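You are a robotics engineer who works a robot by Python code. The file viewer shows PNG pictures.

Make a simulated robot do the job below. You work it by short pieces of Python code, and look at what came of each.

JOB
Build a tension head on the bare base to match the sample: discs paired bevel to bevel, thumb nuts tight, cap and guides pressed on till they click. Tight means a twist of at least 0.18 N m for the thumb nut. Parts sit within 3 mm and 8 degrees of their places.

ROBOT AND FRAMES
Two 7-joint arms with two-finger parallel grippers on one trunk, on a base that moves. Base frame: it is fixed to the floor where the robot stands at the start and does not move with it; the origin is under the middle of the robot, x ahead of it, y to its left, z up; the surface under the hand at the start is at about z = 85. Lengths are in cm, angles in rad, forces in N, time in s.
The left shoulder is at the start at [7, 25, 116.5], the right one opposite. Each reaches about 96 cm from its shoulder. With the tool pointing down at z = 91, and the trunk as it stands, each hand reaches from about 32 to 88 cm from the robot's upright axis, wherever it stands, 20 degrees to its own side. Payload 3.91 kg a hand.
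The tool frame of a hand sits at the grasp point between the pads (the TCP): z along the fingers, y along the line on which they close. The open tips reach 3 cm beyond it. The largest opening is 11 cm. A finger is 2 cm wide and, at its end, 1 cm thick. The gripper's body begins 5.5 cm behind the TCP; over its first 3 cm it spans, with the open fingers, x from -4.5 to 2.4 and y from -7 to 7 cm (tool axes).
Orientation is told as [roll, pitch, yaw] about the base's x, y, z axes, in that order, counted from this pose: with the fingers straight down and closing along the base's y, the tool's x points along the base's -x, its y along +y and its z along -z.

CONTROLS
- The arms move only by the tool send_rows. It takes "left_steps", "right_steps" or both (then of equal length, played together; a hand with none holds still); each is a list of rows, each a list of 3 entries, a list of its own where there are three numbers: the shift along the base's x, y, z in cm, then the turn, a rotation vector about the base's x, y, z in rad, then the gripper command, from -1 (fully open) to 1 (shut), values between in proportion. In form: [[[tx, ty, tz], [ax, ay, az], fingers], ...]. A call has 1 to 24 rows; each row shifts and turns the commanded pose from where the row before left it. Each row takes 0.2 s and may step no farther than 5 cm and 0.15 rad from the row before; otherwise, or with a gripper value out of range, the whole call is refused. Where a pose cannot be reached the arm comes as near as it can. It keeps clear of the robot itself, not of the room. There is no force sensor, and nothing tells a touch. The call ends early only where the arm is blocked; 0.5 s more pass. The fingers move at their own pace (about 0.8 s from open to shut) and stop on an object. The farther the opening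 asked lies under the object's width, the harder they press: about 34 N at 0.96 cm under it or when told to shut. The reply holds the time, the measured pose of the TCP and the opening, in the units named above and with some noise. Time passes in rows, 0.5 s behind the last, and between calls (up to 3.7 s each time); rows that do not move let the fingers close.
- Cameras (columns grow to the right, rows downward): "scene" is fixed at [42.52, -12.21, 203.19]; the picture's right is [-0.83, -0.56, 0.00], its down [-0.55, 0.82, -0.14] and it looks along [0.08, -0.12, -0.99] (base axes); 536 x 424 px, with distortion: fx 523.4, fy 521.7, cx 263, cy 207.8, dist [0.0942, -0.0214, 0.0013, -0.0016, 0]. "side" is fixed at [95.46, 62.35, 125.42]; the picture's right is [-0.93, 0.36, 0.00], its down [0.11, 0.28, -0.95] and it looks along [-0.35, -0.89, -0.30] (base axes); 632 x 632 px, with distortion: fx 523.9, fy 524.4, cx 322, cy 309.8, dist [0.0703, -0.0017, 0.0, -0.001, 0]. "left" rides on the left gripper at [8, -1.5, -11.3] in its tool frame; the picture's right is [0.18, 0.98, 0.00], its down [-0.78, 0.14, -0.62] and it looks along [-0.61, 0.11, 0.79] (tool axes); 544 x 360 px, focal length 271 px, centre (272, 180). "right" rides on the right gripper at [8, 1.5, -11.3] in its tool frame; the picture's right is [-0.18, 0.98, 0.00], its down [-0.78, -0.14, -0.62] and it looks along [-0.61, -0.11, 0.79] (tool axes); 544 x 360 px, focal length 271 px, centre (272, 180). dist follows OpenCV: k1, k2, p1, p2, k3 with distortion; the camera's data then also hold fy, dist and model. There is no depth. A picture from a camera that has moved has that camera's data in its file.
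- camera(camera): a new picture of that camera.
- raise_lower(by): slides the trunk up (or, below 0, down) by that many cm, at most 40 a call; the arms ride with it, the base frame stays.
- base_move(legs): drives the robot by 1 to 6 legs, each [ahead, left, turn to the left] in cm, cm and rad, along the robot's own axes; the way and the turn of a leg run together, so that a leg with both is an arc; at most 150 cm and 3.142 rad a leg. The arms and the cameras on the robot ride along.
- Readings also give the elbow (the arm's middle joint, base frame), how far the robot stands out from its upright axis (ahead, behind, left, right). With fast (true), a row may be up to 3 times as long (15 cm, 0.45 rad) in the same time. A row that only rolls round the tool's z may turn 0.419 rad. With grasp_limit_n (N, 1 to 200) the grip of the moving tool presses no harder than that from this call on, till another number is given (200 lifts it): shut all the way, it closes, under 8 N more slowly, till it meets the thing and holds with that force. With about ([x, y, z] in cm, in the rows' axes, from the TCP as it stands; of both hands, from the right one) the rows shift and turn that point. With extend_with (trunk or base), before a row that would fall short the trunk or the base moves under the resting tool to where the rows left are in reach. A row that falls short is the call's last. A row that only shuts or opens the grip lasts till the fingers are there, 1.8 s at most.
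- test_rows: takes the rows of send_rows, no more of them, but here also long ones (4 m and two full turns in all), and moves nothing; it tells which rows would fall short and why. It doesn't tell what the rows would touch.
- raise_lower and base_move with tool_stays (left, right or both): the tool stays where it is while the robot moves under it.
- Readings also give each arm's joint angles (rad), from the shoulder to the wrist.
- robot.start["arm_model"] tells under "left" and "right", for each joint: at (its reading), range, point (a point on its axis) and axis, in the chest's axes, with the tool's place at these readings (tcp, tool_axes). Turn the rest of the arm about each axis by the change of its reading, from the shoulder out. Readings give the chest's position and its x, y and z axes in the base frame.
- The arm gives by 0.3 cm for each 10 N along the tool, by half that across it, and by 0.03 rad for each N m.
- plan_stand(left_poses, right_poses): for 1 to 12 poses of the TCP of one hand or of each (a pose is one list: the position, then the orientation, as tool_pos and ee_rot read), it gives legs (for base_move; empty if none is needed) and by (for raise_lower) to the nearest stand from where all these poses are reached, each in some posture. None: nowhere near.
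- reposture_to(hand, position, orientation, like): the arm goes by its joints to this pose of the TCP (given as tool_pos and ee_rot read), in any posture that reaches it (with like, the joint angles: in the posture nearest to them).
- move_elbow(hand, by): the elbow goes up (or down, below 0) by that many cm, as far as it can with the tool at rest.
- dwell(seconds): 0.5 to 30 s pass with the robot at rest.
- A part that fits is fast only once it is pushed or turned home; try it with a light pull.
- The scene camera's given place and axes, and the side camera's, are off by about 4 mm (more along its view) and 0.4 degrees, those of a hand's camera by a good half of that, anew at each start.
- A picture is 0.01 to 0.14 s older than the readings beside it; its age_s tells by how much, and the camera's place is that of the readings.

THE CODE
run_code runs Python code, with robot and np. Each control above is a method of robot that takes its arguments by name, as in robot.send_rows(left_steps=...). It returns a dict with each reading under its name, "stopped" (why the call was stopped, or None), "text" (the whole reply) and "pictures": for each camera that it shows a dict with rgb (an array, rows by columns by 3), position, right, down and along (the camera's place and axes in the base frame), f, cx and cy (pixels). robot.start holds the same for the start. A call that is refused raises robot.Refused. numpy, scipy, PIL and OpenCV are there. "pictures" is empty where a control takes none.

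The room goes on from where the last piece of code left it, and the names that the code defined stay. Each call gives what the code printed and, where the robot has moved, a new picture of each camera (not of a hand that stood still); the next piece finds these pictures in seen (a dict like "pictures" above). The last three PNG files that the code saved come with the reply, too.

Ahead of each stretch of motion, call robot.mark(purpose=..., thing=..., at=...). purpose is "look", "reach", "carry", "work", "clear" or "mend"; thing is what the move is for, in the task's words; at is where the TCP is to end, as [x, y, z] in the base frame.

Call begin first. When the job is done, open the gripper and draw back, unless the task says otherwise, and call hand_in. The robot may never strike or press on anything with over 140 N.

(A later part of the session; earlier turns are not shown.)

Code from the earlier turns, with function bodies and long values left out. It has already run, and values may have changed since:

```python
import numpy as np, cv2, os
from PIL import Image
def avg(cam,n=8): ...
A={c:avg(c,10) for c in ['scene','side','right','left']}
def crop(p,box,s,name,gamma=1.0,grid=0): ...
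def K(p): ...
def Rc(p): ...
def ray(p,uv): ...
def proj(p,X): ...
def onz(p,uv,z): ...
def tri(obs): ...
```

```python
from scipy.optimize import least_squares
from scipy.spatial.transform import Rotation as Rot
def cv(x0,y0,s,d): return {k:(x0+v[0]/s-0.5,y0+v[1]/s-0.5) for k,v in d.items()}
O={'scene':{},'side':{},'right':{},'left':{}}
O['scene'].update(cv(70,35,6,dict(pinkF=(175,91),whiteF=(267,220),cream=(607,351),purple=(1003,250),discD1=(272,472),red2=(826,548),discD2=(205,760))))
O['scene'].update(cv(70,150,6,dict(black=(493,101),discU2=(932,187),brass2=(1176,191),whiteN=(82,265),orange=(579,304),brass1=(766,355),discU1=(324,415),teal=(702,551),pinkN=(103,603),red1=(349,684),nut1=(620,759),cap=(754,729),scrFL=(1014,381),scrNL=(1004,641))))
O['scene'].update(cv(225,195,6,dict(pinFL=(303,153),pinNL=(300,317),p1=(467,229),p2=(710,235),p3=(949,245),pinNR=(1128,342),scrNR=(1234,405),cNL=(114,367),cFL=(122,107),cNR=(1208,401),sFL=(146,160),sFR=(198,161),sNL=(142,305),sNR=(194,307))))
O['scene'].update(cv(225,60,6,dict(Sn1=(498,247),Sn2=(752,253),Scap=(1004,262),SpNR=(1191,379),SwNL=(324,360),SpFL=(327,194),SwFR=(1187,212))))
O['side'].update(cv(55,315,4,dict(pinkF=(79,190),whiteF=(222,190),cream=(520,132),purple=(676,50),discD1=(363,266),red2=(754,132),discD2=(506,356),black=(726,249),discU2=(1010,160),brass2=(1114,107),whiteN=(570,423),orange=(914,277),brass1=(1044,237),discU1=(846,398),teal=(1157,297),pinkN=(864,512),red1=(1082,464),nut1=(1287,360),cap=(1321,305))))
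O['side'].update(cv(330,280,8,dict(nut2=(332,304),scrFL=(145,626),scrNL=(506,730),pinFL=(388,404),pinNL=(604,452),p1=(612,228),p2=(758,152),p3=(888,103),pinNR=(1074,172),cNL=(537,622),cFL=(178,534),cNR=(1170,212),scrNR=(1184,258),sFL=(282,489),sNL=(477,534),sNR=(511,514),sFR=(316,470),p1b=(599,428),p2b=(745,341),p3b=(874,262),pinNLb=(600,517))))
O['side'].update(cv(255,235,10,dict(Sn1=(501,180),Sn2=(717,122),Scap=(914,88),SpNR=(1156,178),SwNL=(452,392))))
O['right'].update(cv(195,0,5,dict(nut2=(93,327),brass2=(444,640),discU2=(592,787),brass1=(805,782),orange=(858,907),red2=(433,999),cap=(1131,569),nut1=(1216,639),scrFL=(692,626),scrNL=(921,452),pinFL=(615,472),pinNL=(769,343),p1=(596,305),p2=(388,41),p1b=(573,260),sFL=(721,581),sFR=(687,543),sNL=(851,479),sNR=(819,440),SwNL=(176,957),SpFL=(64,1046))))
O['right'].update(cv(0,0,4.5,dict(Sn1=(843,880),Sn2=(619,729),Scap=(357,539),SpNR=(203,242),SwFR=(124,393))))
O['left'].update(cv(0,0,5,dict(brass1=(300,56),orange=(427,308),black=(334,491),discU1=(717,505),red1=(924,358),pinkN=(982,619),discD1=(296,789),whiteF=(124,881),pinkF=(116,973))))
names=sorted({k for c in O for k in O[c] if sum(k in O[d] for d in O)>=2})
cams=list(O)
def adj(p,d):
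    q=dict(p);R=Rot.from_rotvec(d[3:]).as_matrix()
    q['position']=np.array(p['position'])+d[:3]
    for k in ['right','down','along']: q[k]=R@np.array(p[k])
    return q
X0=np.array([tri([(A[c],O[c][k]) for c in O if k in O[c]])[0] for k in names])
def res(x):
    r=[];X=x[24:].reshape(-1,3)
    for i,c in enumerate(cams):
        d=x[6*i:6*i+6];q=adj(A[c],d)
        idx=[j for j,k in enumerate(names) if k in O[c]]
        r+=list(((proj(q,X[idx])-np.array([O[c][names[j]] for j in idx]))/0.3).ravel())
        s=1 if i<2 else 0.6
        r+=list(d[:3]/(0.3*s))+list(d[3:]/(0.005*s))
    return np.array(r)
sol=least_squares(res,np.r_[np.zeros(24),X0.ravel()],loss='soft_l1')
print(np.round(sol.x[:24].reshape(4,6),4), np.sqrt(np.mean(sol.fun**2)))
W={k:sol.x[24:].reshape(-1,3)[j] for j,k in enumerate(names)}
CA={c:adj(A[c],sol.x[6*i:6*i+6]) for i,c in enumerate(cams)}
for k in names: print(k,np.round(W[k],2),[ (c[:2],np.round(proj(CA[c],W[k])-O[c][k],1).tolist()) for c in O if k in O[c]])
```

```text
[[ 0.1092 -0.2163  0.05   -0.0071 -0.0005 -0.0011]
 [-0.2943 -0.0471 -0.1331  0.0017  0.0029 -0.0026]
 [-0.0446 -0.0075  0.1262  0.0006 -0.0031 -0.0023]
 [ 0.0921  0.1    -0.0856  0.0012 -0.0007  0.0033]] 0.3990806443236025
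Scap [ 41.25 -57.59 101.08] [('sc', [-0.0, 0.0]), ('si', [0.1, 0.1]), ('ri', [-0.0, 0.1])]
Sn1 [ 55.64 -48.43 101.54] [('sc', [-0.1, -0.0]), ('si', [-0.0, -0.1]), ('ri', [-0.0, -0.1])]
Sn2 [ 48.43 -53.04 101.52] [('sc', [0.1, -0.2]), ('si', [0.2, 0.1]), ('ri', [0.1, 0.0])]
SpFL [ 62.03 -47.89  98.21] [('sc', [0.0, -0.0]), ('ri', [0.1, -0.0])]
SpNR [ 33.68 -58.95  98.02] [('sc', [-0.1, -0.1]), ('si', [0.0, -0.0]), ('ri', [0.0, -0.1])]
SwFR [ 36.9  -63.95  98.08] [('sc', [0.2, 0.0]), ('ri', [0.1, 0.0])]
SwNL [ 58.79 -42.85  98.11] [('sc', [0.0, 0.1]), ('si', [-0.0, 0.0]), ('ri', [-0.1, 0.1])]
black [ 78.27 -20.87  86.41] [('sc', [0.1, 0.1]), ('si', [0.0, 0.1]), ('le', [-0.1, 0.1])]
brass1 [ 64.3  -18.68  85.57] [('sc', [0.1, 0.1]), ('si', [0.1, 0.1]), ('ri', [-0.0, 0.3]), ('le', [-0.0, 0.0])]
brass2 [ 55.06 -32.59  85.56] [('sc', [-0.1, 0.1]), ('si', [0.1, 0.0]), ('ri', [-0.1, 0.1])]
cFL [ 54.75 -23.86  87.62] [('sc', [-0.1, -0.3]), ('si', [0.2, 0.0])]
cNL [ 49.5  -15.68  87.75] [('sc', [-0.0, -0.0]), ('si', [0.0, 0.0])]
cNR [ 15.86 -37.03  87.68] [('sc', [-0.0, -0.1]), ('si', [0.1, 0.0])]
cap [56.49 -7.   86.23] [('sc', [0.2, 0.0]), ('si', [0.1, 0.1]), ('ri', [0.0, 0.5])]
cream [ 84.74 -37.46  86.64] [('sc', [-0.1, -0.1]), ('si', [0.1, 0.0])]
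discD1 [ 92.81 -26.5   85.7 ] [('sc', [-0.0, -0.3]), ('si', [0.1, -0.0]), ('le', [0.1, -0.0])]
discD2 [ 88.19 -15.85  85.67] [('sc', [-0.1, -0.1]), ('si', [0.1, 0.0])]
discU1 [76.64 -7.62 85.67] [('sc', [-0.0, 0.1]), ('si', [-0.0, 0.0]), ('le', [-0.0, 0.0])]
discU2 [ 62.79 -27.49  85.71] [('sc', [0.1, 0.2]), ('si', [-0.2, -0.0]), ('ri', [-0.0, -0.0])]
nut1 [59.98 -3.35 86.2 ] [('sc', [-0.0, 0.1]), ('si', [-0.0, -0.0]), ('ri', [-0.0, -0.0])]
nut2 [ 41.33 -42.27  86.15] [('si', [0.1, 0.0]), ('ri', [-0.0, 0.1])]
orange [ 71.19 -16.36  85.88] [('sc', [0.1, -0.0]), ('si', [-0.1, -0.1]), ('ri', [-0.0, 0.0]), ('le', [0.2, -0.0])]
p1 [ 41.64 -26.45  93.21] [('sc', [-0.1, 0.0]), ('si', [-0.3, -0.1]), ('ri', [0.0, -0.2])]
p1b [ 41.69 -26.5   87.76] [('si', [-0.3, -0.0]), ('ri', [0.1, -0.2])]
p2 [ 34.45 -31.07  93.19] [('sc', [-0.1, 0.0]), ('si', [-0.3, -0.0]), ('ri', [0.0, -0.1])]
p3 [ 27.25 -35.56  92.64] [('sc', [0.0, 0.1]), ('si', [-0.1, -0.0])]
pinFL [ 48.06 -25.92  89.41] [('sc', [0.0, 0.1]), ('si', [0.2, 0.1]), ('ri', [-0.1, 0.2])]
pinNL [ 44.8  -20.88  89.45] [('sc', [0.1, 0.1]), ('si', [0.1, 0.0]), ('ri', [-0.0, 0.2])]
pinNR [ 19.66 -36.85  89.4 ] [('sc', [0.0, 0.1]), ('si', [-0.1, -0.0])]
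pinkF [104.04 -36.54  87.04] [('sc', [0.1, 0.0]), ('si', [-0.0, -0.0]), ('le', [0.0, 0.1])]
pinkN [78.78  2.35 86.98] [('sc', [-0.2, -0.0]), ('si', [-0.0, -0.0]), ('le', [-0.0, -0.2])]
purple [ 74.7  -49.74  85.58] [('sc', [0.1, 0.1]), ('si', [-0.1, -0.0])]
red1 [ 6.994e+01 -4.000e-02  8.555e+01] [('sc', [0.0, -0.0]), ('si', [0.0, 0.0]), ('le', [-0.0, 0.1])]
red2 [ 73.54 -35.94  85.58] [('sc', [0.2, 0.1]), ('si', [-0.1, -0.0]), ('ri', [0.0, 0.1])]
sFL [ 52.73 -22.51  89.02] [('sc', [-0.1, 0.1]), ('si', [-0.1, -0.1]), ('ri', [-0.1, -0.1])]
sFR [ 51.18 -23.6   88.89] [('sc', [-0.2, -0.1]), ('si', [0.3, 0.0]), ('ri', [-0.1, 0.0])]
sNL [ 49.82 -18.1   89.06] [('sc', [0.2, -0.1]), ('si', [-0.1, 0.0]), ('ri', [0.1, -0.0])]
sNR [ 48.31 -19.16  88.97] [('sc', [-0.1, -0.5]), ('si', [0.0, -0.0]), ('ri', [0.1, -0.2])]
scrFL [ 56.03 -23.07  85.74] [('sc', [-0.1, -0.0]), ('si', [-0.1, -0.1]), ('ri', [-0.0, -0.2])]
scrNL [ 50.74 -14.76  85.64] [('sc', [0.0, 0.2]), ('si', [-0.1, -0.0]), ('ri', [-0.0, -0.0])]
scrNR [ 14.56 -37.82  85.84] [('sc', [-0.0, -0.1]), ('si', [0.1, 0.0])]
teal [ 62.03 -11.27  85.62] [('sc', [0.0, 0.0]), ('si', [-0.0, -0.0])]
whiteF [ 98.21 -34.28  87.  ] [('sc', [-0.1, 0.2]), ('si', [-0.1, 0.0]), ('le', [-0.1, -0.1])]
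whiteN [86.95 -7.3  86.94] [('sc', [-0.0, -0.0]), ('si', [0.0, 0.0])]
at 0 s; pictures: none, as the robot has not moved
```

```python
np.set_printoptions(suppress=True,linewidth=170)
U=(W['p1']-W['p3'])[:2];U/=np.linalg.norm(U);V=np.array([U[1],-U[0]]);TH=np.arctan2(U[1],U[0])
def uv(p): return np.array([p[:2]@U,p[:2]@V])
def xy(u,v): return u*U+v*V
W['green']=onz(CA['scene'],(174.2,138.5),88.3)
W['pinFR']=W['pinNR']+np.r_[6*V,0]
W['slot']=(W['sFL']+W['sFR']+W['sNL']+W['sNR'])/4
print(np.degrees(TH))
for k in W: print(k,np.round(uv(W[k]),2),round(W[k][2],2),end=' | ')
print()
for px in [(62,289),(80,26),(300,294),(530,33)]: print('table',uv(onz(CA['scene'],px,85)))
pp=np.array([robot.camera(camera='left')['pictures']['left']['position'] for i in range(8)]);print(pp)
AM=robot.start['arm_model']
def fk(h,q,full=False):
    m=AM[h];R=np.eye(3);t=np.zeros(3);pts=[];axs=[]
    for i in range(7):
        a=np.array(m['axis'][i]);a/=np.linalg.norm(a);p=np.array(m['point'][i])
        pts.append(R@p+t);axs.append(R@a)
        Ri=Rot.from_rotvec(a*(q[i]-m['at'][i])).as_matrix()
        t=R@(p-Ri@p)+t;R=R@Ri
    P=R@np.array(m['tcp'])+t;T=R@np.array(m['tool_axes']).T
    return (P,T,np.array(pts),np.array(axs)) if full else (P,T)
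R0=np.diag([-1.,1,-1])
def Rtool(rpy): return Rot.from_euler('xyz',rpy).as_matrix()@R0
def ik(h,P,T,q0,w=0.02):
    rg=np.array(AM[h]['range']);q0=np.clip(q0,rg[:,0]+1e-3,rg[:,1]-1e-3)
    mid=rg.mean(1);hf=(rg[:,1]-rg[:,0])/2
    def f(q):
        p,t=fk(h,q)
        return np.r_[(p-P),30*Rot.from_matrix(t@T.T).as_rotvec(),0.3*((q-mid)/hf)**4,w*(q-q0)]
    s=least_squares(f,q0,bounds=(rg[:,0],rg[:,1]),max_nfev=60)
    return s.x,np.linalg.norm(s.fun[:6]),np.min(np.minimum(s.x-rg[:,0],rg[:,1]-s.x))
def evalstand(u,v,phi,dz,h='left',keys=None,yawrel=0):
    hd=TH-np.pi/2-np.radians(phi);c=np.r_[xy(u,v),116.44+dz];Rb=Rot.from_euler('z',hd).as_matrix()
    out={}
    for k in keys:
        p=W[k].copy();p[2]=88.2 if p[2]<88.5 else 93
        q,e,m=ik(h,Rb.T@(p-c),Rtool([0,0,yawrel]),np.array([0.8,0.8,-0.9,1.4,-0.5,1.2,-1.0]))
        out[k]=(q,e,m)
    return out
keys=['pinkF','nut1','cap','red1','pinkN','nut2','p1','p3','pinFR','pinNR','slot']
for st in [(35,-1,25,8),(33,-1,30,8)]:
    print(st)
    for k,(q,e,m) in evalstand(*st,keys=keys).items(): print(k,np.round(q,2),round(e,2),round(m,2))
```

```text
32.34162091878306
Scap [ 4.04 70.73] 101.08 | Sn1 [21.1  70.68] 101.54 | Sn2 [12.54 70.72] 101.52 | SpFL [26.79 73.65] 98.21 | SpNR [-3.08 67.82] 98.02 | SwFR [-3.03 73.77] 98.08 | SwNL [26.75 67.66] 98.11 | black [54.97 59.51] 86.41 | brass1 [44.33 50.18] 85.57 | brass2 [29.08 56.99] 85.56 | cFL [33.5  49.45] 87.62 | cNL [33.43 39.73] 87.75 | cNR [-6.41 39.77] 87.68 | cap [43.99 36.14] 86.23 | cream [51.55 76.98] 86.64 | discD1 [64.24 72.04] 85.7 | discD2 [66.03 60.57] 85.67 | discU1 [60.68 47.43] 85.67 | discU2 [38.34 56.82] 85.71 | nut1 [48.88 34.91] 86.2 | nut2 [12.31 57.82] 86.15 | orange [51.39 51.91] 85.88 | p1 [21.03 44.62] 93.21 | p1b [21.05 44.69] 87.76 | p2 [12.48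 44.68] 93.19 | p3 [ 4.   44.62] 92.64 | pinFL [26.74 47.61] 89.41 | pinNL [26.68 41.61] 89.45 | pinNR [-3.1  41.65] 89.4 | pinkF [68.35 86.53] 87.04 | pinkN [67.82 40.15] 86.98 | purple [36.51 81.98] 85.58 | red1 [59.07 37.45] 85.55 | red2 [42.9  69.71] 85.58 | sFL [32.5  47.23] 89.02 | sFR [30.62 47.32] 88.89 | sNL [32.41 41.95] 89.06 | sNR [30.57 42.03] 88.97 | scrFL [34.99 49.46] 85.74 | scrNL [34.97 39.62] 85.64 | scrNR [-7.93 39.74] 85.84 | teal [46.38 42.71] 85.62 | whiteF [64.64 81.5 ] 87.0 | whiteN [69.56 52.68] 86.94 | green [49.9  65.69] 88.3 | pinFR [-3.1  47.65] 89.4 | slot [31.52 44.63] 88.99 | 
table [72.97781642 31.59983447]
table [73.7142474  93.09157457]
table [20.66732846 31.74600996]
table [-31.85662477  94.27825975]
[[ 53.28  12.15 134.33]
 [ 53.28  12.15 134.33]
 [ 53.28  12.15 134.33]
 [ 53.28  12.15 134.33]
 [ 53.28  12.15 134.33]
 [ 53.28  12.15 134.33]
 [ 53.28  12.15 134.33]
 [ 53.28  12.15 134.33]]
(35, -1, 25, 8)
pinkF [ 1.4   1.05 -1.81  1.04 -1.57  1.15 -3.  ] 6.45 0.0
nut1 [ 0.98  1.25 -1.7   2.51 -2.23  1.34 -1.79] 1.03 0.0
cap [ 1.03  1.1  -1.68  2.48 -2.19  1.42 -1.69] 0.01 0.03
red1 [ 0.05  1.65 -0.84  2.5  -2.21  1.07 -2.08] 0.01 0.01
pinkN [-0.11  1.95 -0.88  2.37 -2.11  0.63 -2.22] 0.0 0.14
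nut2 [ 1.38  0.3  -1.74  1.36 -1.71  1.32 -2.05] 0.0 0.69
p1 [ 1.46  0.5  -1.79  1.96 -1.76  1.36 -1.65] 0.0 0.56
p3 [ 1.46  0.08 -1.76  1.47 -1.66  1.36 -1.74] 0.0 0.49
pinFR [ 1.43 -0.09 -1.71  1.12 -1.64  1.39 -1.92] 0.0 0.31
pinNR [ 1.42 -0.11 -1.72  1.25 -1.66  1.4  -1.77] 0.0 0.29
slot [ 1.41  0.78 -1.77  2.18 -1.84  1.39 -1.71] 0.0 0.34
(33, -1, 30, 8)
pinkF [ 1.51  1.22 -1.99  1.16 -1.57  1.07 -3.  ] 8.24 0.0
nut1 [ 1.1   1.42 -1.91  2.51 -2.26  1.19 -1.91] 2.66 0.0
cap [ 0.97  1.27 -1.69  2.51 -2.23  1.34 -1.8 ] 1.0 0.0
red1 [ 0.24  1.82 -1.2   2.51 -2.29  0.85 -2.11] 0.1 0.0
pinkN [ 0.02  2.04 -1.18  2.36 -2.2   0.47 -2.27] 0.0 0.15
nut2 [ 1.37  0.48 -1.73  1.51 -1.73  1.31 -2.08] 0.0 0.7
p1 [ 1.44  0.66 -1.78  2.07 -1.8   1.37 -1.7 ] 0.0 0.44
p3 [ 1.47  0.24 -1.78  1.62 -1.67  1.35 -1.75] 0.0 0.64
pinFR [ 1.46  0.09 -1.74  1.3  -1.63  1.37 -1.91] 0.0 0.49
pinNR [ 1.46  0.05 -1.76  1.42 -1.65  1.37 -1.76] 0.0 0.46
slot [ 1.35  0.96 -1.73  2.28 -1.89  1.4  -1.79] 0.0 0.24
at 0 s; pictures: none, as the robot has not moved
```

```python
keys=['pinkF','whiteF','nut1','cap','red1','pinkN','p1','pinFR','pinNR']
for st in [(35,-1,25,14),(38,-3,25,8),(38,-3,25,14),(40,-2,25,14),(42,-5,30,10),(44,-6,35,10),(36,-4,25,4),(34,-3,22,10)]:
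    o=evalstand(*st,keys=keys,yawrel=1.0)
    print(st,' '.join(f"{k}:{q[3]:.2f}/{e:.1f}/{m:.2f}" for k,(q,e,m) in o.items()))
```

```text
(35, -1, 25, 14) pinkF:0.47/0.0/0.43 whiteF:0.93/0.0/0.80 nut1:2.43/0.0/0.09 cap:2.37/0.0/0.15 red1:2.39/0.0/0.13 pinkN:2.27/0.0/0.24 p1:1.89/0.0/0.62 pinFR:1.04/0.0/0.29 pinNR:1.18/0.0/0.28
(38, -3, 25, 8) pinkF:0.49/0.0/0.46 whiteF:0.95/0.0/0.71 nut1:2.48/0.0/0.03 cap:2.40/0.0/0.11 red1:2.46/0.0/0.05 pinkN:2.36/0.0/0.15 p1:1.84/0.0/0.65 pinFR:0.91/0.0/0.22 pinNR:1.07/0.0/0.22
(38, -3, 25, 14) pinkF:0.16/0.2/0.13 whiteF:0.83/0.0/0.78 nut1:2.37/0.0/0.14 cap:2.30/0.0/0.22 red1:2.35/0.0/0.16 pinkN:2.26/0.0/0.26 p1:1.78/0.0/0.68 pinFR:0.81/0.0/0.19 pinNR:0.99/0.0/0.20
(40, -2, 25, 14) pinkF:0.43/0.0/0.40 whiteF:0.91/0.0/0.79 nut1:2.37/0.0/0.14 cap:2.29/0.0/0.22 red1:2.37/0.0/0.14 pinkN:2.29/0.0/0.22 p1:1.75/0.0/0.68 pinFR:0.72/0.0/0.12 pinNR:0.90/0.0/0.13
(42, -5, 30, 10) pinkF:0.42/0.0/0.38 whiteF:0.90/0.0/0.74 nut1:2.42/0.0/0.10 cap:2.33/0.0/0.18 red1:2.42/0.0/0.09 pinkN:2.34/0.0/0.17 p1:1.75/0.0/0.66 pinFR:0.70/0.0/0.20 pinNR:0.90/0.0/0.22
(44, -6, 35, 10) pinkF:0.50/0.0/0.41 whiteF:0.94/0.0/0.70 nut1:2.42/0.0/0.09 cap:2.34/0.0/0.18 red1:2.43/0.0/0.08 pinkN:2.35/0.0/0.16 p1:1.76/0.0/0.66 pinFR:0.70/0.0/0.27 pinNR:0.90/0.0/0.29
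(36, -4, 25, 4) pinkF:0.42/0.0/0.39 whiteF:0.92/0.0/0.65 nut1:2.51/0.7/0.00 cap:2.46/0.0/0.05 red1:2.50/0.0/0.02 pinkN:2.37/0.0/0.14 p1:1.90/0.0/0.61 pinFR:1.02/0.0/0.29 pinNR:1.17/0.0/0.29
(34, -3, 22, 10) pinkF:0.13/0.5/0.09 whiteF:0.82/0.0/0.73 nut1:2.45/0.0/0.07 cap:2.38/0.0/0.13 red1:2.40/0.0/0.11 pinkN:2.27/0.0/0.24 p1:1.88/0.0/0.64 pinFR:1.02/0.0/0.26 pinNR:1.17/0.0/0.26
at 0 s; pictures: none, as the robot has not moved
```

```python
hd=TH-np.pi/2-np.radians(26);D=xy(37.5,-2.5);th=hd
Vm=np.array([[np.sin(th),-(1-np.cos(th))],[1-np.cos(th),np.sin(th)]])/th
al=np.linalg.solve(Vm,D);print(al,th,D)
Rb=Rot.from_euler('z',hd).as_matrix()
at=(Rb@np.array([61.25,13.7,123.14])+np.r_[D,0]).round(1).tolist()
robot.mark(purpose='reach',thing='stand before the bare base and the loose parts',at=at)
r=robot.base_move(legs=[[float(al[0]),float(al[1]),float(th)]])
print(r['text'])
```

```text
[ 8.56445955 40.24041305] -1.4601141618487843 [30.34533862 22.17341706]
clock: 4.1
left_tool_pos: [50.15, -37.6, 122.95]
left_ee_rot: [0.003, 0.003, -1.476]
left_width: 11.0
left_joint angles: [1.85, 0.476, -1.312, 1.429, -1.363, 1.981, -2.112]
left_elbow: [76.17, -15.75, 127.31]
right_tool_pos: [2.73, -19.25, 121.9]
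right_ee_rot: [0.002, 0.001, -1.478]
right_width: 10.99
right_joint angles: [-0.094, 2.197, 0.564, 2.145, -0.82, 1.548, -2.361]
right_elbow: [-24.71, 6.25, 140.65]
trunk travel left (down, up): [-60.0, 34.0]
robot x, y, heading: [30.88, 22.02, -1.474]
stands out: [66.9, 29.0, 49.7, 65.6]
chest position: [30.78, 21.79, 116.49]
chest axes: [[0.0927, -0.9957, -0.0036], [0.9957, 0.0927, 0.0008], [-0.0004, -0.0036, 1.0]]
cut short: leg 1
at 4 s; pictures: scene, right, left, side
```

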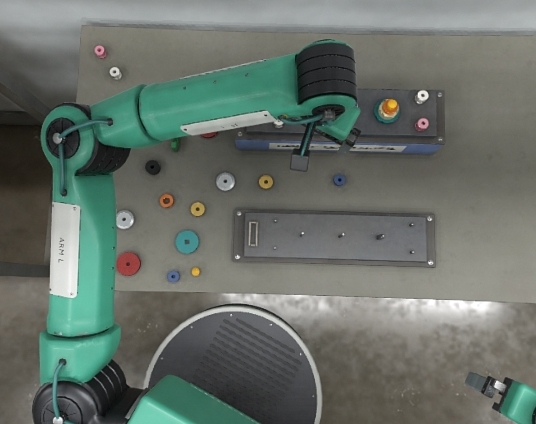

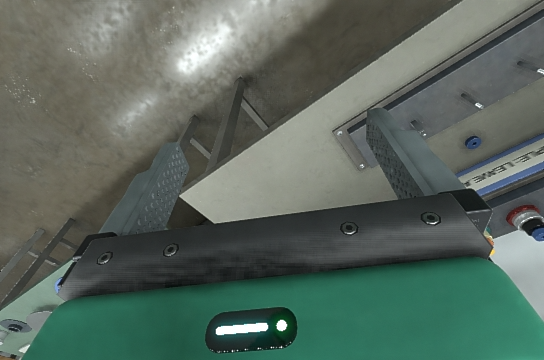

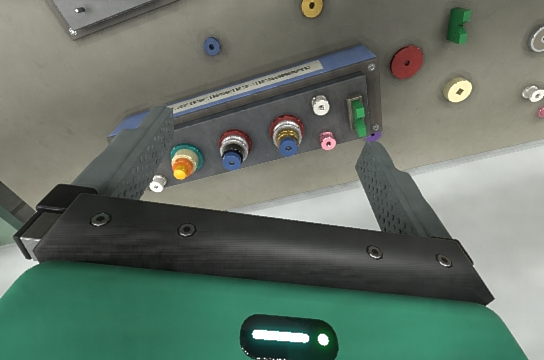

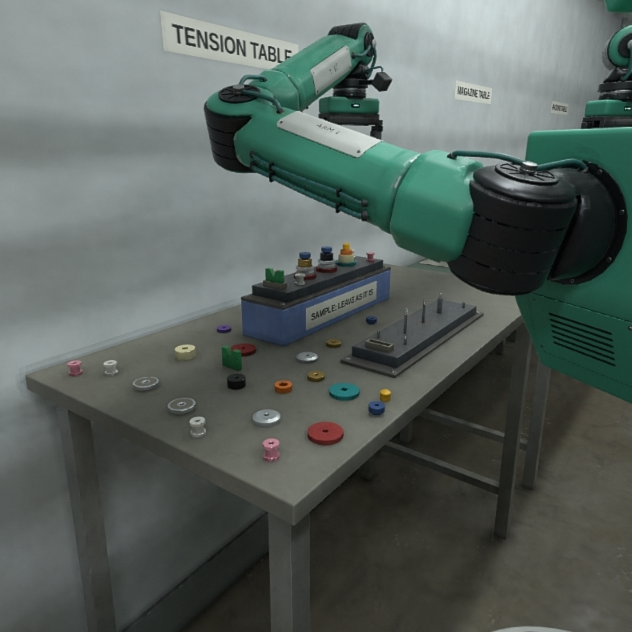

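```python
print(r['stopped'],{k:v for k,v in r.items() if k not in('pictures','text')})
B={c:avg(c,10) for c in ['scene','side','right','left']}
print(B['left']['position'],seen['left']['position'])
crop(B['left'],(140,85,390,200),5.5,'a.png',0.8,10)
crop(B['left'],(290,0,544,145),5.5,'b.png',0.8,10)
crop(B['scene'],(225,165,445,275),6,'c.png',0.8,10)
LOG=[('start',robot.start,A),('stand',r,B)]
```

```text
None {'stopped': None, 'clock': 4.1, 'left_tool_pos': [50.15, -37.6, 122.95], 'left_ee_rot': [0.003, 0.003, -1.476], 'left_width': 11.0, 'left_joint angles': [1.85, 0.476, -1.312, 1.429, -1.363, 1.981, -2.112], 'left_elbow': [76.17, -15.75, 127.31], 'right_tool_pos': [2.73, -19.25, 121.9], 'right_ee_rot': [0.002, 0.001, -1.478], 'right_width': 10.99, 'right_joint angles': [-0.094, 2.197, 0.564, 2.145, -0.82, 1.548, -2.361], 'right_elbow': [-24.71, 6.25, 140.65], 'trunk travel left (down, up)': [-60.0, 34.0], 'robot x, y, heading': [30.88, 22.02, -1.474], 'stands out': [66.9, 29.0, 49.7, 65.6], 'chest position': [30.78, 21.79, 116.49], 'chest axes': [[0.0927, -0.9957, -0.0036], [0.9957, 0.0927, 0.0008], [-0.0004, -0.0036, 1.0]], 'cut short': 'leg 1'}
[ 47.94 -29.76 134.36] [ 47.94 -29.76 134.36]
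at 4 s; pictures: a.png, b.png, c.png
```

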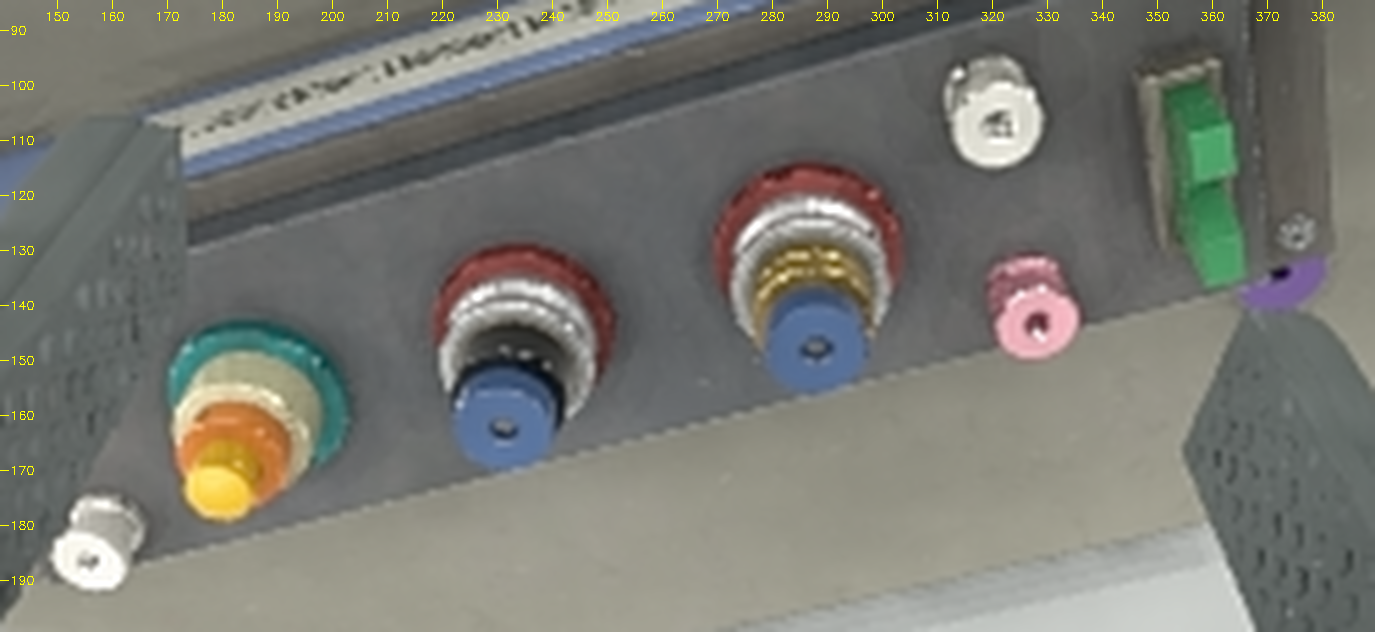

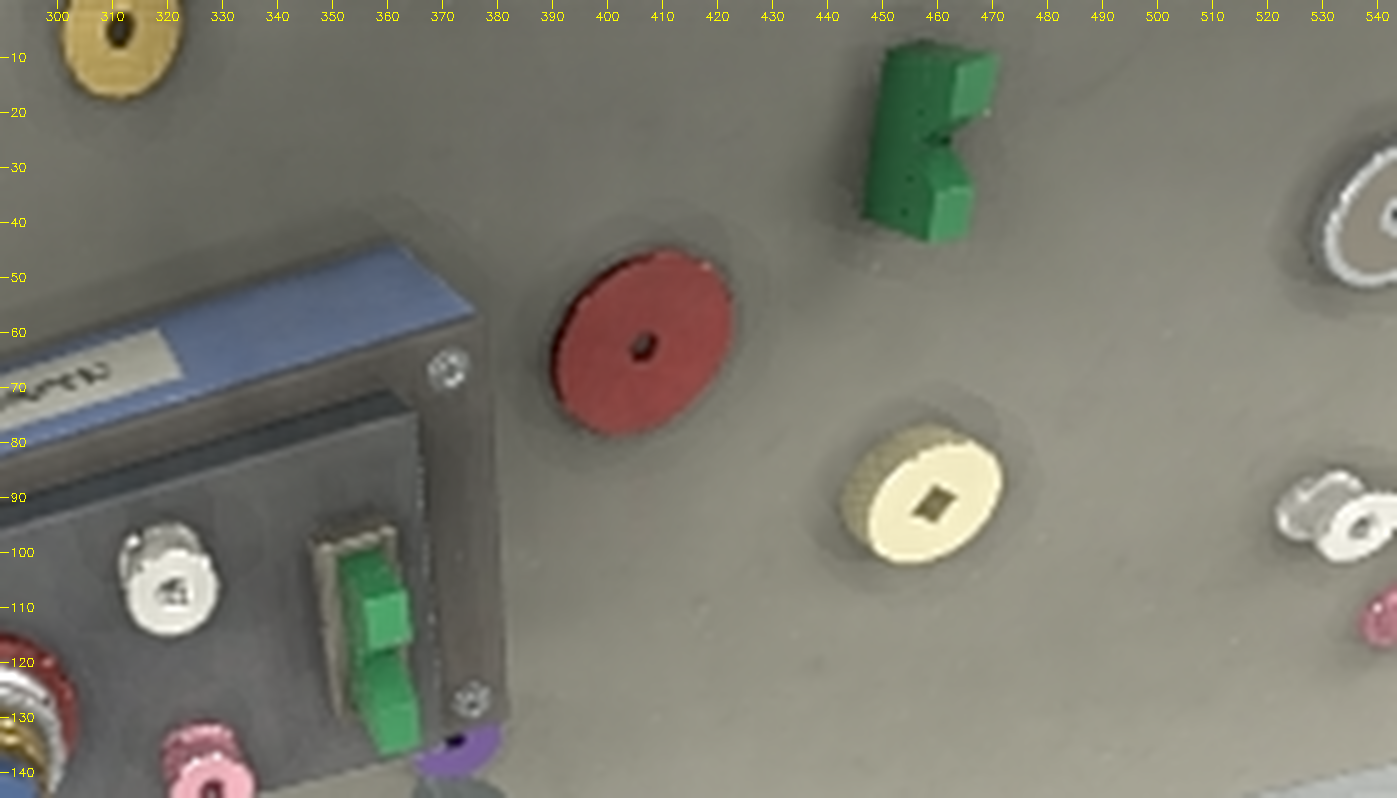

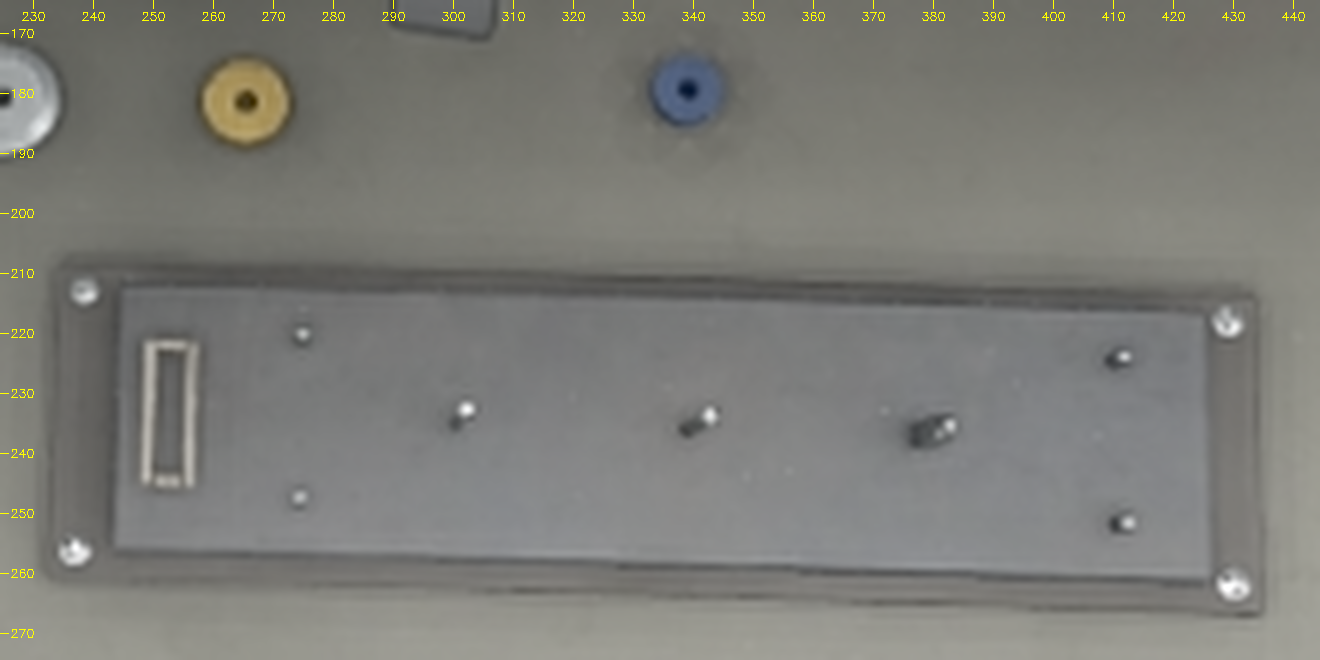

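```python
for px in [(30,112),(60,112),(5,112)]: print('wall foot',uv(onz(CA['scene'],px,0)),uv(onz(CA['scene'],px,10)))
# nominal mount from readings
Ms=[];ts=[]
for _,rr,S in LOG:
    T=Rtool(rr['left_ee_rot']);p=S['left']
    Ms.append(T.T@Rc(p).T);ts.append(T.T@(p['position']-np.array(rr['left_tool_pos'])))
    print(np.round(Ms[-1].T,4),np.round(ts[-1],2))
    T=Rtool(rr['right_ee_rot']);p=S['right']
    print('R',np.round((T.T@Rc(p).T).T,4).ravel(),np.round(T.T@(p['position']-np.array(rr['right_tool_pos'])),2))
MN=Rot.from_matrix(np.array(Ms)).mean().as_matrix();tN=np.array([8,-1.5,-11.3])
def toolpose(p):
    T=Rc(p).T@MN.T;return np.array(p['position'])-T@tN,T
def rpy(T): return Rot.from_matrix(T@R0.T).as_euler('xyz')
for _,rr,S in LOG:
    P_,T_=toolpose(S['left']);print(P_.round(2),rpy(T_).round(4),rr['left_tool_pos'],rr['left_ee_rot'])
YF=TH-np.pi/2   # yaw facing the table
def G(w): return float(np.clip(1-2*w/11,-1,1))
P_,T_=toolpose(B['left'])
CMD={'p':P_.copy(),'R':Rtool([0,0,rpy(T_)[2]]),'g':-1.0}
tgt=np.r_[W['pinkF'][:2],88.2]
t=robot.test_rows(left_steps=[[(tgt+[0,0,8]-CMD['p']).tolist(),[0,0,float(YF-rpy(T_)[2])],-1],[[0,0,-8],[0,0,0],0]])
print(t['text'])
```

```text
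wall foot [122.44001802  99.28859071] [117.86063613  96.04195082]
wall foot [110.96407985  99.77481164] [106.94934742  96.50424827]
wall foot [131.90062809  98.8779874 ] [126.85575672  95.65155038]
[[ 0.1772  0.9842 -0.0019]
 [-0.7757  0.1384 -0.6158]
 [-0.6058  0.1106  0.7879]] [  7.98  -1.55 -11.18]
R [-0.1758  0.9844  0.0005 -0.7762 -0.1383 -0.6151 -0.6055 -0.1086  0.7884] [  8.09   1.55 -11.3 ]
[[ 0.1769  0.9842  0.0015]
 [-0.7751  0.1402 -0.6161]
 [-0.6066  0.1079  0.7876]] [  8.05  -1.42 -11.39]
R [-0.1787  0.9839  0.0014 -0.7776 -0.1404 -0.6129 -0.6028 -0.1106  0.7902] [  7.9    1.61 -11.34]
[ 61.26  13.67 123.02] [0.0006 0.0015 0.0021] [61.25, 13.7, 123.14] [-0.001, 0.001, 0.002]
[ 50.2  -37.55 123.04] [ 0.0014  0.0025 -1.4761] [50.15, -37.6, 122.95] [0.003, 0.003, -1.476]
every row is in reach
at 4 s; pictures: scene, side
```

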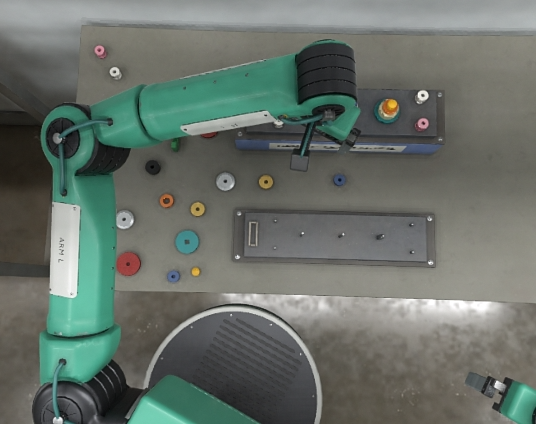

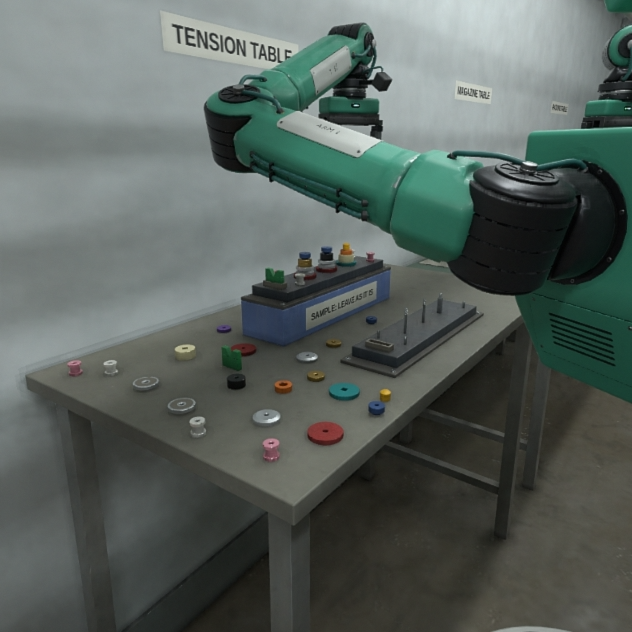

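```python
CMD['yaw']=float(rpy(T_)[2]);CMD['tilt']=np.zeros(3)
def dense(pts,rad):
    pts=[np.array(p,float) for p in pts];out=[pts[0]]
    for i in range(1,len(pts)-1):
        a,b,c=pts[i-1],pts[i],pts[i+1];la,lc=np.linalg.norm(a-b),np.linalg.norm(c-b)
        rr=rad[i-1] if hasattr(rad,'__len__') else rad
        ra=min(rr,la*(0.5 if i>1 else 0.9));rc=min(rr,lc*(0.5 if i<len(pts)-2 else 0.9))
        s=b+(a-b)/la*ra;e=b+(c-b)/lc*rc
        out+=list(np.linspace(out[-1],s,40)[1:])
        out+=[(1-t)**2*s+2*t*(1-t)*b+t*t*e for t in np.linspace(0,1,30)[1:]]
    out+=list(np.linspace(out[-1],pts[-1],60)[1:])
    return np.array(out)
def plan(way,yaw=None,w=None,vmax=4.2,acc=1.3,rad=4,yspan=(0,1),gspan=(0,0.7),start=None,nmin=1):
    st=start or CMD
    D=dense([st['p']]+list(way),rad);s=np.r_[0,np.cumsum(np.linalg.norm(np.diff(D,axis=0),axis=1))];L=s[-1]
    yaw=st['yaw'] if yaw is None else yaw;g=st['g'] if w is None else G(w)
    sm=lambda x:(lambda y:y*y*(3-2*y))(np.clip(x,0,1))
    Ta=min(vmax/acc,np.sqrt(max(L,1e-9)/acc));vp=acc*Ta;Tt=2*Ta+max(0,L-vp*Ta)/max(vp,1e-9)
    n=max(nmin,int(np.ceil(Tt)))
    while True:
        t=np.linspace(0,Tt,n+1)
        d=np.where(t<Ta,0.5*acc*t**2,np.where(t>Tt-Ta,L-0.5*acc*(Tt-t)**2,0.5*acc*Ta**2+vp*(t-Ta)))
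        Pp=np.stack([np.interp(d,s,D[:,k]) for k in range(3)],1);f=np.linspace(0,1,n+1)
        x=np.clip((f-yspan[0])/(yspan[1]-yspan[0]),0,1)
        Y=st['yaw']+(yaw-st['yaw'])*(0.6*x+0.4*sm(x))
        if np.abs(np.diff(Y)).max()<=0.145: break
        n+=1
    Gs=st['g']+(g-st['g'])*np.clip((f-gspan[0])/(gspan[1]-gspan[0]),0,1)
    rows=[[(Pp[i+1]-Pp[i]).tolist(),[0,0,float(Y[i+1]-Y[i])],float(Gs[i+1])] for i in range(n)]
    return rows,{'p':Pp[-1].copy(),'yaw':float(yaw),'g':float(g)}
HIST=[]
def send(rows,quiet=False,**kw):
    global last
    for i in range(0,len(rows),24):
        part=rows[i:i+24]
        r=robot.send_rows(left_steps=part,**kw);last=r
        for row in part:
            CMD['p']=CMD['p']+np.array(row[0]);CMD['yaw']+=row[1][2];CMD['g']=row[2]
        p=r['pictures'].get('left') or robot.camera(camera='left')['pictures']['left']
        P_,T_=toolpose(p);r['P']=P_;r['T']=T_
        HIST.append((CMD['p'].copy(),CMD['yaw'],P_,T_,r['left_tool_pos'],r['left_ee_rot'],r['left_joint angles'],r['left_width']))
        extra={k:v for k,v in r.items() if not(k.startswith('left_') or k.startswith('right_') or k in('pictures','text','P','T','clock','trunk travel left (down, up)','robot x, y, heading','stands out','chest position','chest axes')) and v is not None}
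        if not quiet or extra: print(f"t={r['clock']} n={len(part)} P={P_.round(3)} err={(P_-CMD['p']).round(3)} rot={(rpy(T_)-[0,0,CMD['yaw']]).round(4)} w={r['left_width']} q={r['left_joint angles']} chest={r['chest position'][2]}",extra)
        if r['stopped']: print('STOPPED',r['text']);break
    return r
def go(way,yaw=None,w=None,lim=None,**kw):
    rows,e=plan(way,yaw,w,**kw)
    return send(rows,**({} if lim is None else {'grasp_limit_n':lim}))
SN={}
def snap(tag,n=6,cams=('left',)):
    for c in cams: SN[tag if c=='left' else tag+'_'+c]=avg(c,n)
    return SN.get(tag)
SN['start']=A['left'];SN['stand']=B['left']
h=np.r_[W['pinkF'][:2],93.5]
robot.mark(purpose='reach',thing='pink guide (far one)',at=[*W['pinkF'][:2].round(1).tolist(),88.2])
go([h+[0,0,9],h],YF,4.5,rad=12)
p=snap('pinkF_h');crop(p,(150,0,400,200),5,'a.png',0.8,10)
```

```text
t=9.0 n=19 P=[104.046 -36.157  93.584] err=[0.005 0.385 0.084] rot=[-0.      0.0032  0.0015] w=4.5 q=[1.592, 1.033, -1.745, 0.846, -1.457, 1.459, -2.866] chest=116.47 {"left joints allow a turn about the tool's z of": [0.0, -5.76]}
at 9 s; pictures: scene, left, side, a.png
```

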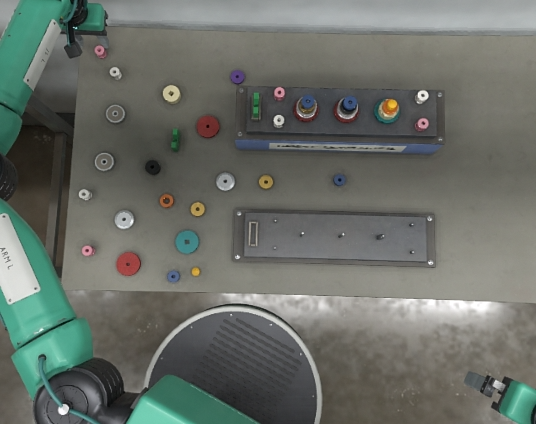

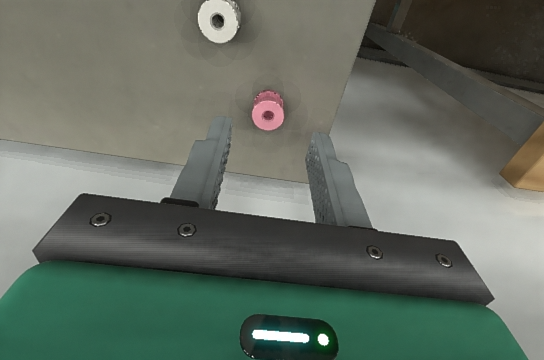

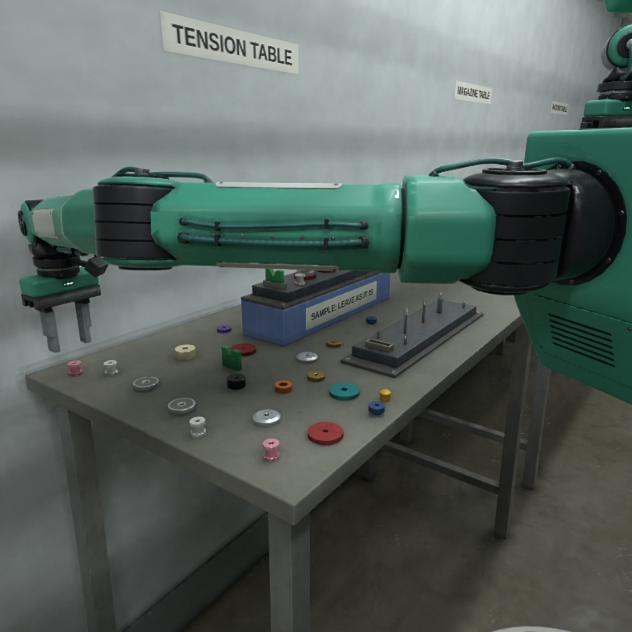

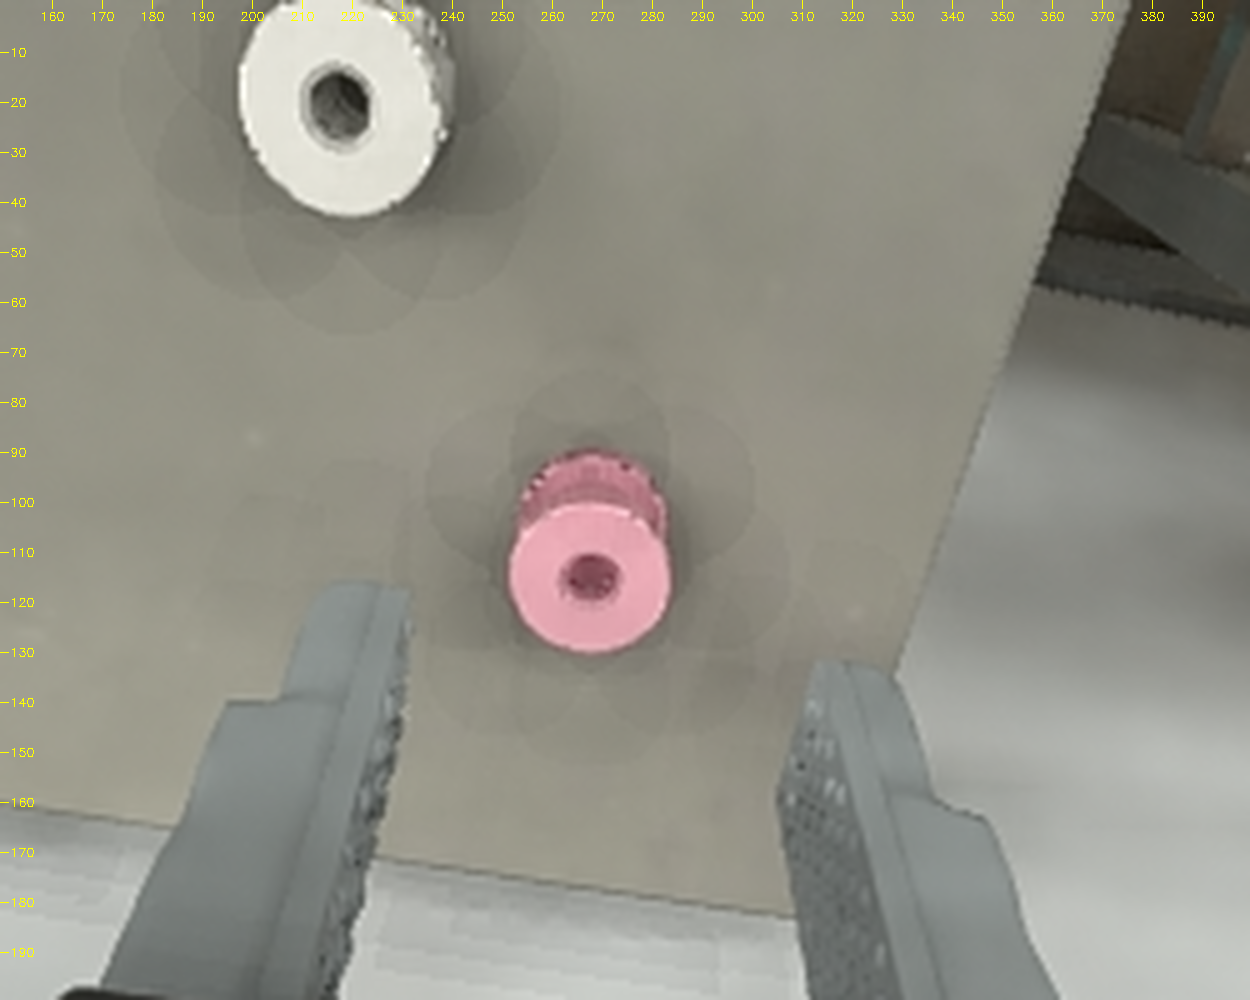

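```python
from scipy.ndimage import map_coordinates, gaussian_filter
p=avg('left',6);print(toolpose(p)[0],toolpose(SN['pinkF_h'])[0],CMD)
SN['pinkF_h']=p
HE=np.zeros(6)   # hand-eye correction in the camera's own axes
def cal(p,he=None):
    he=HE if he is None else he
    R=Rc(p).T;R2=R@Rot.from_rotvec(he[3:]).as_matrix();q=dict(p)
    q['position']=np.array(p['position'])+R@he[:3];q['right'],q['down'],q['along']=R2.T
    return q
def circ(c,r,ang,T=None):
    d=np.stack([np.cos(ang),np.sin(ang),0*ang],1)*r
    return np.array(c)+(d if T is None else d@T.T)
def edges(img,pts,nrm,win):
    t=np.arange(-win-1,win+1.01,0.25)
    xs=pts[:,0,None]+nrm[:,0,None]*t;ys=pts[:,1,None]+nrm[:,1,None]*t
    pr=np.stack([map_coordinates(img[...,k],[ys,xs],order=3,mode='nearest') for k in range(3)],-1)
    g=np.linalg.norm(pr[:,4:]-pr[:,:-4],axis=-1);tt=t[2:-2]
    gw=g*np.exp(-0.5*(tt/(win*0.9))**2)
    i=np.clip(gw.argmax(1),1,len(tt)-2);n=np.arange(len(pts))
    a,b,c=g[n,i-1],g[n,i],g[n,i+1];den=a-2*b+c
    off=tt[i]+0.25*np.clip(np.where(np.abs(den)>1e-6,0.5*(a-c)/np.where(np.abs(den)>1e-6,den,1),0),-1,1)
    H,Wd=img.shape[:2];ok=(pts[:,0]>2)&(pts[:,0]<Wd-3)&(pts[:,1]>2)&(pts[:,1]<H-3)
    return pts+nrm*off[:,None],b*ok
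def fitc(q,c,r,wins=(4,2.5,1.5),arcs=None,fixr=False,thr=6,n=90):
    """circle on the level z=c[2]; q = calibrated camera. arcs: image-angle ranges (deg, 0=right, 90=down)"""
    img=gaussian_filter(np.asarray(q['rgb'],float),(0.5,0.5,0));c=np.array(c,float);ang=np.linspace(0,2*np.pi,n,endpoint=False)
    R=Rc(q);o=np.array(q['position']);d=q.get('dist',None)
    for win in wins:
        pts=proj(q,circ(c,r,ang));tg=np.roll(pts,-1,0)-np.roll(pts,1,0);nr=np.stack([tg[:,1],-tg[:,0]],1);nr/=np.linalg.norm(nr,axis=1)[:,None]
        e,st=edges(img,pts,nr,win);ok=st>thr
        if arcs is not None:
            cc=proj(q,c);ia=np.degrees(np.arctan2(pts[:,1]-cc[1],pts[:,0]-cc[0]))%360
            ok&=np.any([((ia-a)%360)<=((b-a)%360) for a,b in arcs],0)
        e=e[ok];wt=np.sqrt(np.minimum(st[ok],30)/30)
        nn=cv2.undistortPoints(e[:,None,:],K(q),None if d is None else np.array(d,float))[:,0];vv=np.c_[nn,np.ones(len(nn))]@R
        X=o+vv*((c[2]-o[2])/vv[:,2])[:,None];sc=q['f']/((c-o)@R[2])
        f=lambda x:(np.linalg.norm(X[:,:2]-x[:2],axis=1)-(r if fixr else x[2]))*sc*wt
        s=least_squares(f,np.r_[c[:2],r],loss='cauchy',f_scale=0.3);c[:2]=s.x[:2]
        if not fixr: r=s.x[2]
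    return dict(c=c,r=r,px=proj(q,c),e=e,rms=np.median(np.abs(s.fun)),n=len(e))
def show(q,box,s,name,circles=(),pts=(),lines=(),gamma=0.8,grid=10):
    box=[int(round(b)) for b in box];H,Wd=q['rgb'].shape[:2];box=[max(0,box[0]),max(0,box[1]),min(Wd,box[2]),min(H,box[3])]
    crop(q,box,s,name,gamma,grid);a=np.array(Image.open(name));tr=lambda P:((np.atleast_2d(P)-box[:2]+0.5)*s-0.5)
    for c,r in circles:
        for x,y in tr(proj(q,circ(c,r,np.linspace(0,2*np.pi,48,endpoint=False)))): cv2.circle(a,(int(round(x)),int(round(y))),1,(0,255,0),-1)
    for P in pts:
        for x,y in tr(P): cv2.drawMarker(a,(int(round(x)),int(round(y))),(255,0,0),cv2.MARKER_CROSS,7,1)
    for l in lines:
        L=tr(proj(q,np.array(l)));cv2.polylines(a,[np.round(L*16).astype(np.int32)],False,(0,255,255),1,cv2.LINE_AA,4)
    Image.fromarray(a).save(name);return a
def around(q,c,h): x,y=proj(q,c);return (x-h,y-h,x+h,y+h)
def tiles(arrs,name,cols=4):
    hh=max(a.shape[0] for a in arrs);ww=max(a.shape[1] for a in arrs);rws=(len(arrs)+cols-1)//cols
    M=np.zeros((rws*hh,min(cols,len(arrs))*ww,3),np.uint8)
    for i,a in enumerate(arrs): M[(i//cols)*hh:(i//cols)*hh+a.shape[0],(i%cols)*ww:(i%cols)*ww+a.shape[1]]=a
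    Image.fromarray(M).save(name)
RAD=dict(pinkF=1.1,pinkN=1.1,whiteF=1.1,whiteN=1.1,red1=2.5,red2=2.5,teal=2.5,cream=1.9,brass1=1.55,brass2=1.55,black=1.5,orange=1.5,nut1=1.3,nut2=1.3,cap=0.9,discD1=2.05,discD2=2.05,discU1=2.0,discU2=2.0,Sn1=1.3,Sn2=1.3,Scap=0.85,SpFL=1.1,SwNL=1.1,SwFR=1.1,SpNR=1.1)
OBS={}  # (picture tag, point) -> pixel
def multi(tag,ks,name='a.png',store=True,**kw):
    q=cal(SN[tag]);T=[]
    for k in ks:
        f=fitc(q,W[k],RAD[k],**kw)
        if store: OBS[(tag,k)]=f['px']
        print(tag,k,(f['c']-W[k])[:2].round(3),'r',round(f['r'],3),'rms',round(f['rms'],2),f['n'],f['px'].round(2))
        h=RAD[k]*q['f']/np.linalg.norm(W[k]-q['position'])*1.7
        T.append(show(q,around(q,f['c'],h),150/h,'/tmp/t.png',[(f['c'],f['r'])],[f['px']],grid=0))
    return T
T=multi('pinkF_h',['pinkF','whiteF'],wins=(7,4,2.5,1.5))
T+=multi('stand',['red2','cream','nut2','Sn1','Sn2','Scap','SpFL','SwNL','SwFR'],wins=(3,2,1.5))
T+=multi('start',['red1','brass1','orange','black','pinkN','discD1','whiteF','pinkF'],wins=(3,2,1.5))
tiles(T,'a.png',5)
```

```text
[104.04647364 -36.15744092  93.58430564] [104.04647364 -36.15744092  93.58430564] {'p': array([104.04151401, -36.54263978,  93.5       ]), 'R': array([[-0.09453129,  0.99552189,  0.        ],
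       [ 0.99552189,  0.09453129,  0.        ],
       [ 0.        ,  0.        , -1.        ]]), 'g': 0.18181818181818166, 'yaw': -1.0063285563302586, 'tilt': array([0., 0., 0.])}
pinkF_h pinkF [-0.255  0.124] r 1.127 rms 0.12 90 [267.53 115.41]
pinkF_h whiteF [-0.416  0.201] r 1.134 rms 0.14 72 [217.43  21.04]
stand red2 [0.059 0.273] r 2.596 rms 0.16 90 [406.76  62.63]
stand cream [0.031 0.192] r 1.972 rms 0.1 90 [459.27  91.17]
stand nut2 [-0.213  0.315] r 1.274 rms 0.12 90 [210.88  46.22]
stand Sn1 [-0.155  0.133] r 1.308 rms 0.19 90 [287.69 148.19]
stand Sn2 [-0.19   0.174] r 1.318 rms 0.21 90 [230.97 162.65]
stand Scap [-0.251  0.18 ] r 0.913 rms 0.09 90 [179.19 174.23]
stand SpFL [-0.097  0.203] r 1.115 rms 0.1 90 [328.06 143.3 ]
stand SwNL [-0.06   0.221] r 1.127 rms 0.09 90 [320.88 107.3 ]
stand SwFR [-0.281  0.215] r 1.129 rms 0.13 90 [155.59 186.65]
start red1 [-0.063 -0.255] r 2.61 rms 0.13 90 [184.2   71.58]
start brass1 [-0.218 -0.285] r 1.629 rms 0.08 66 [59.34 10.62]
start orange [-0.146 -0.301] r 1.501 rms 0.1 90 [84.99 61.27]
start black [-0.154 -0.325] r 1.607 rms 0.11 90 [66.21 97.95]
start pinkN [-0.085 -0.238] r 1.113 rms 0.1 90 [196.   123.26]
start discD1 [-0.144 -0.322] r 2.154 rms 0.16 90 [ 59.14 157.44]
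start whiteF [-0.151 -0.434] r 1.147 rms 0.13 90 [ 24.12 175.68]
start pinkF [-0.164 -0.469] r 1.113 rms 0.18 90 [ 22.61 194.2 ]
at 9 s; pictures: t.png, a.png
```

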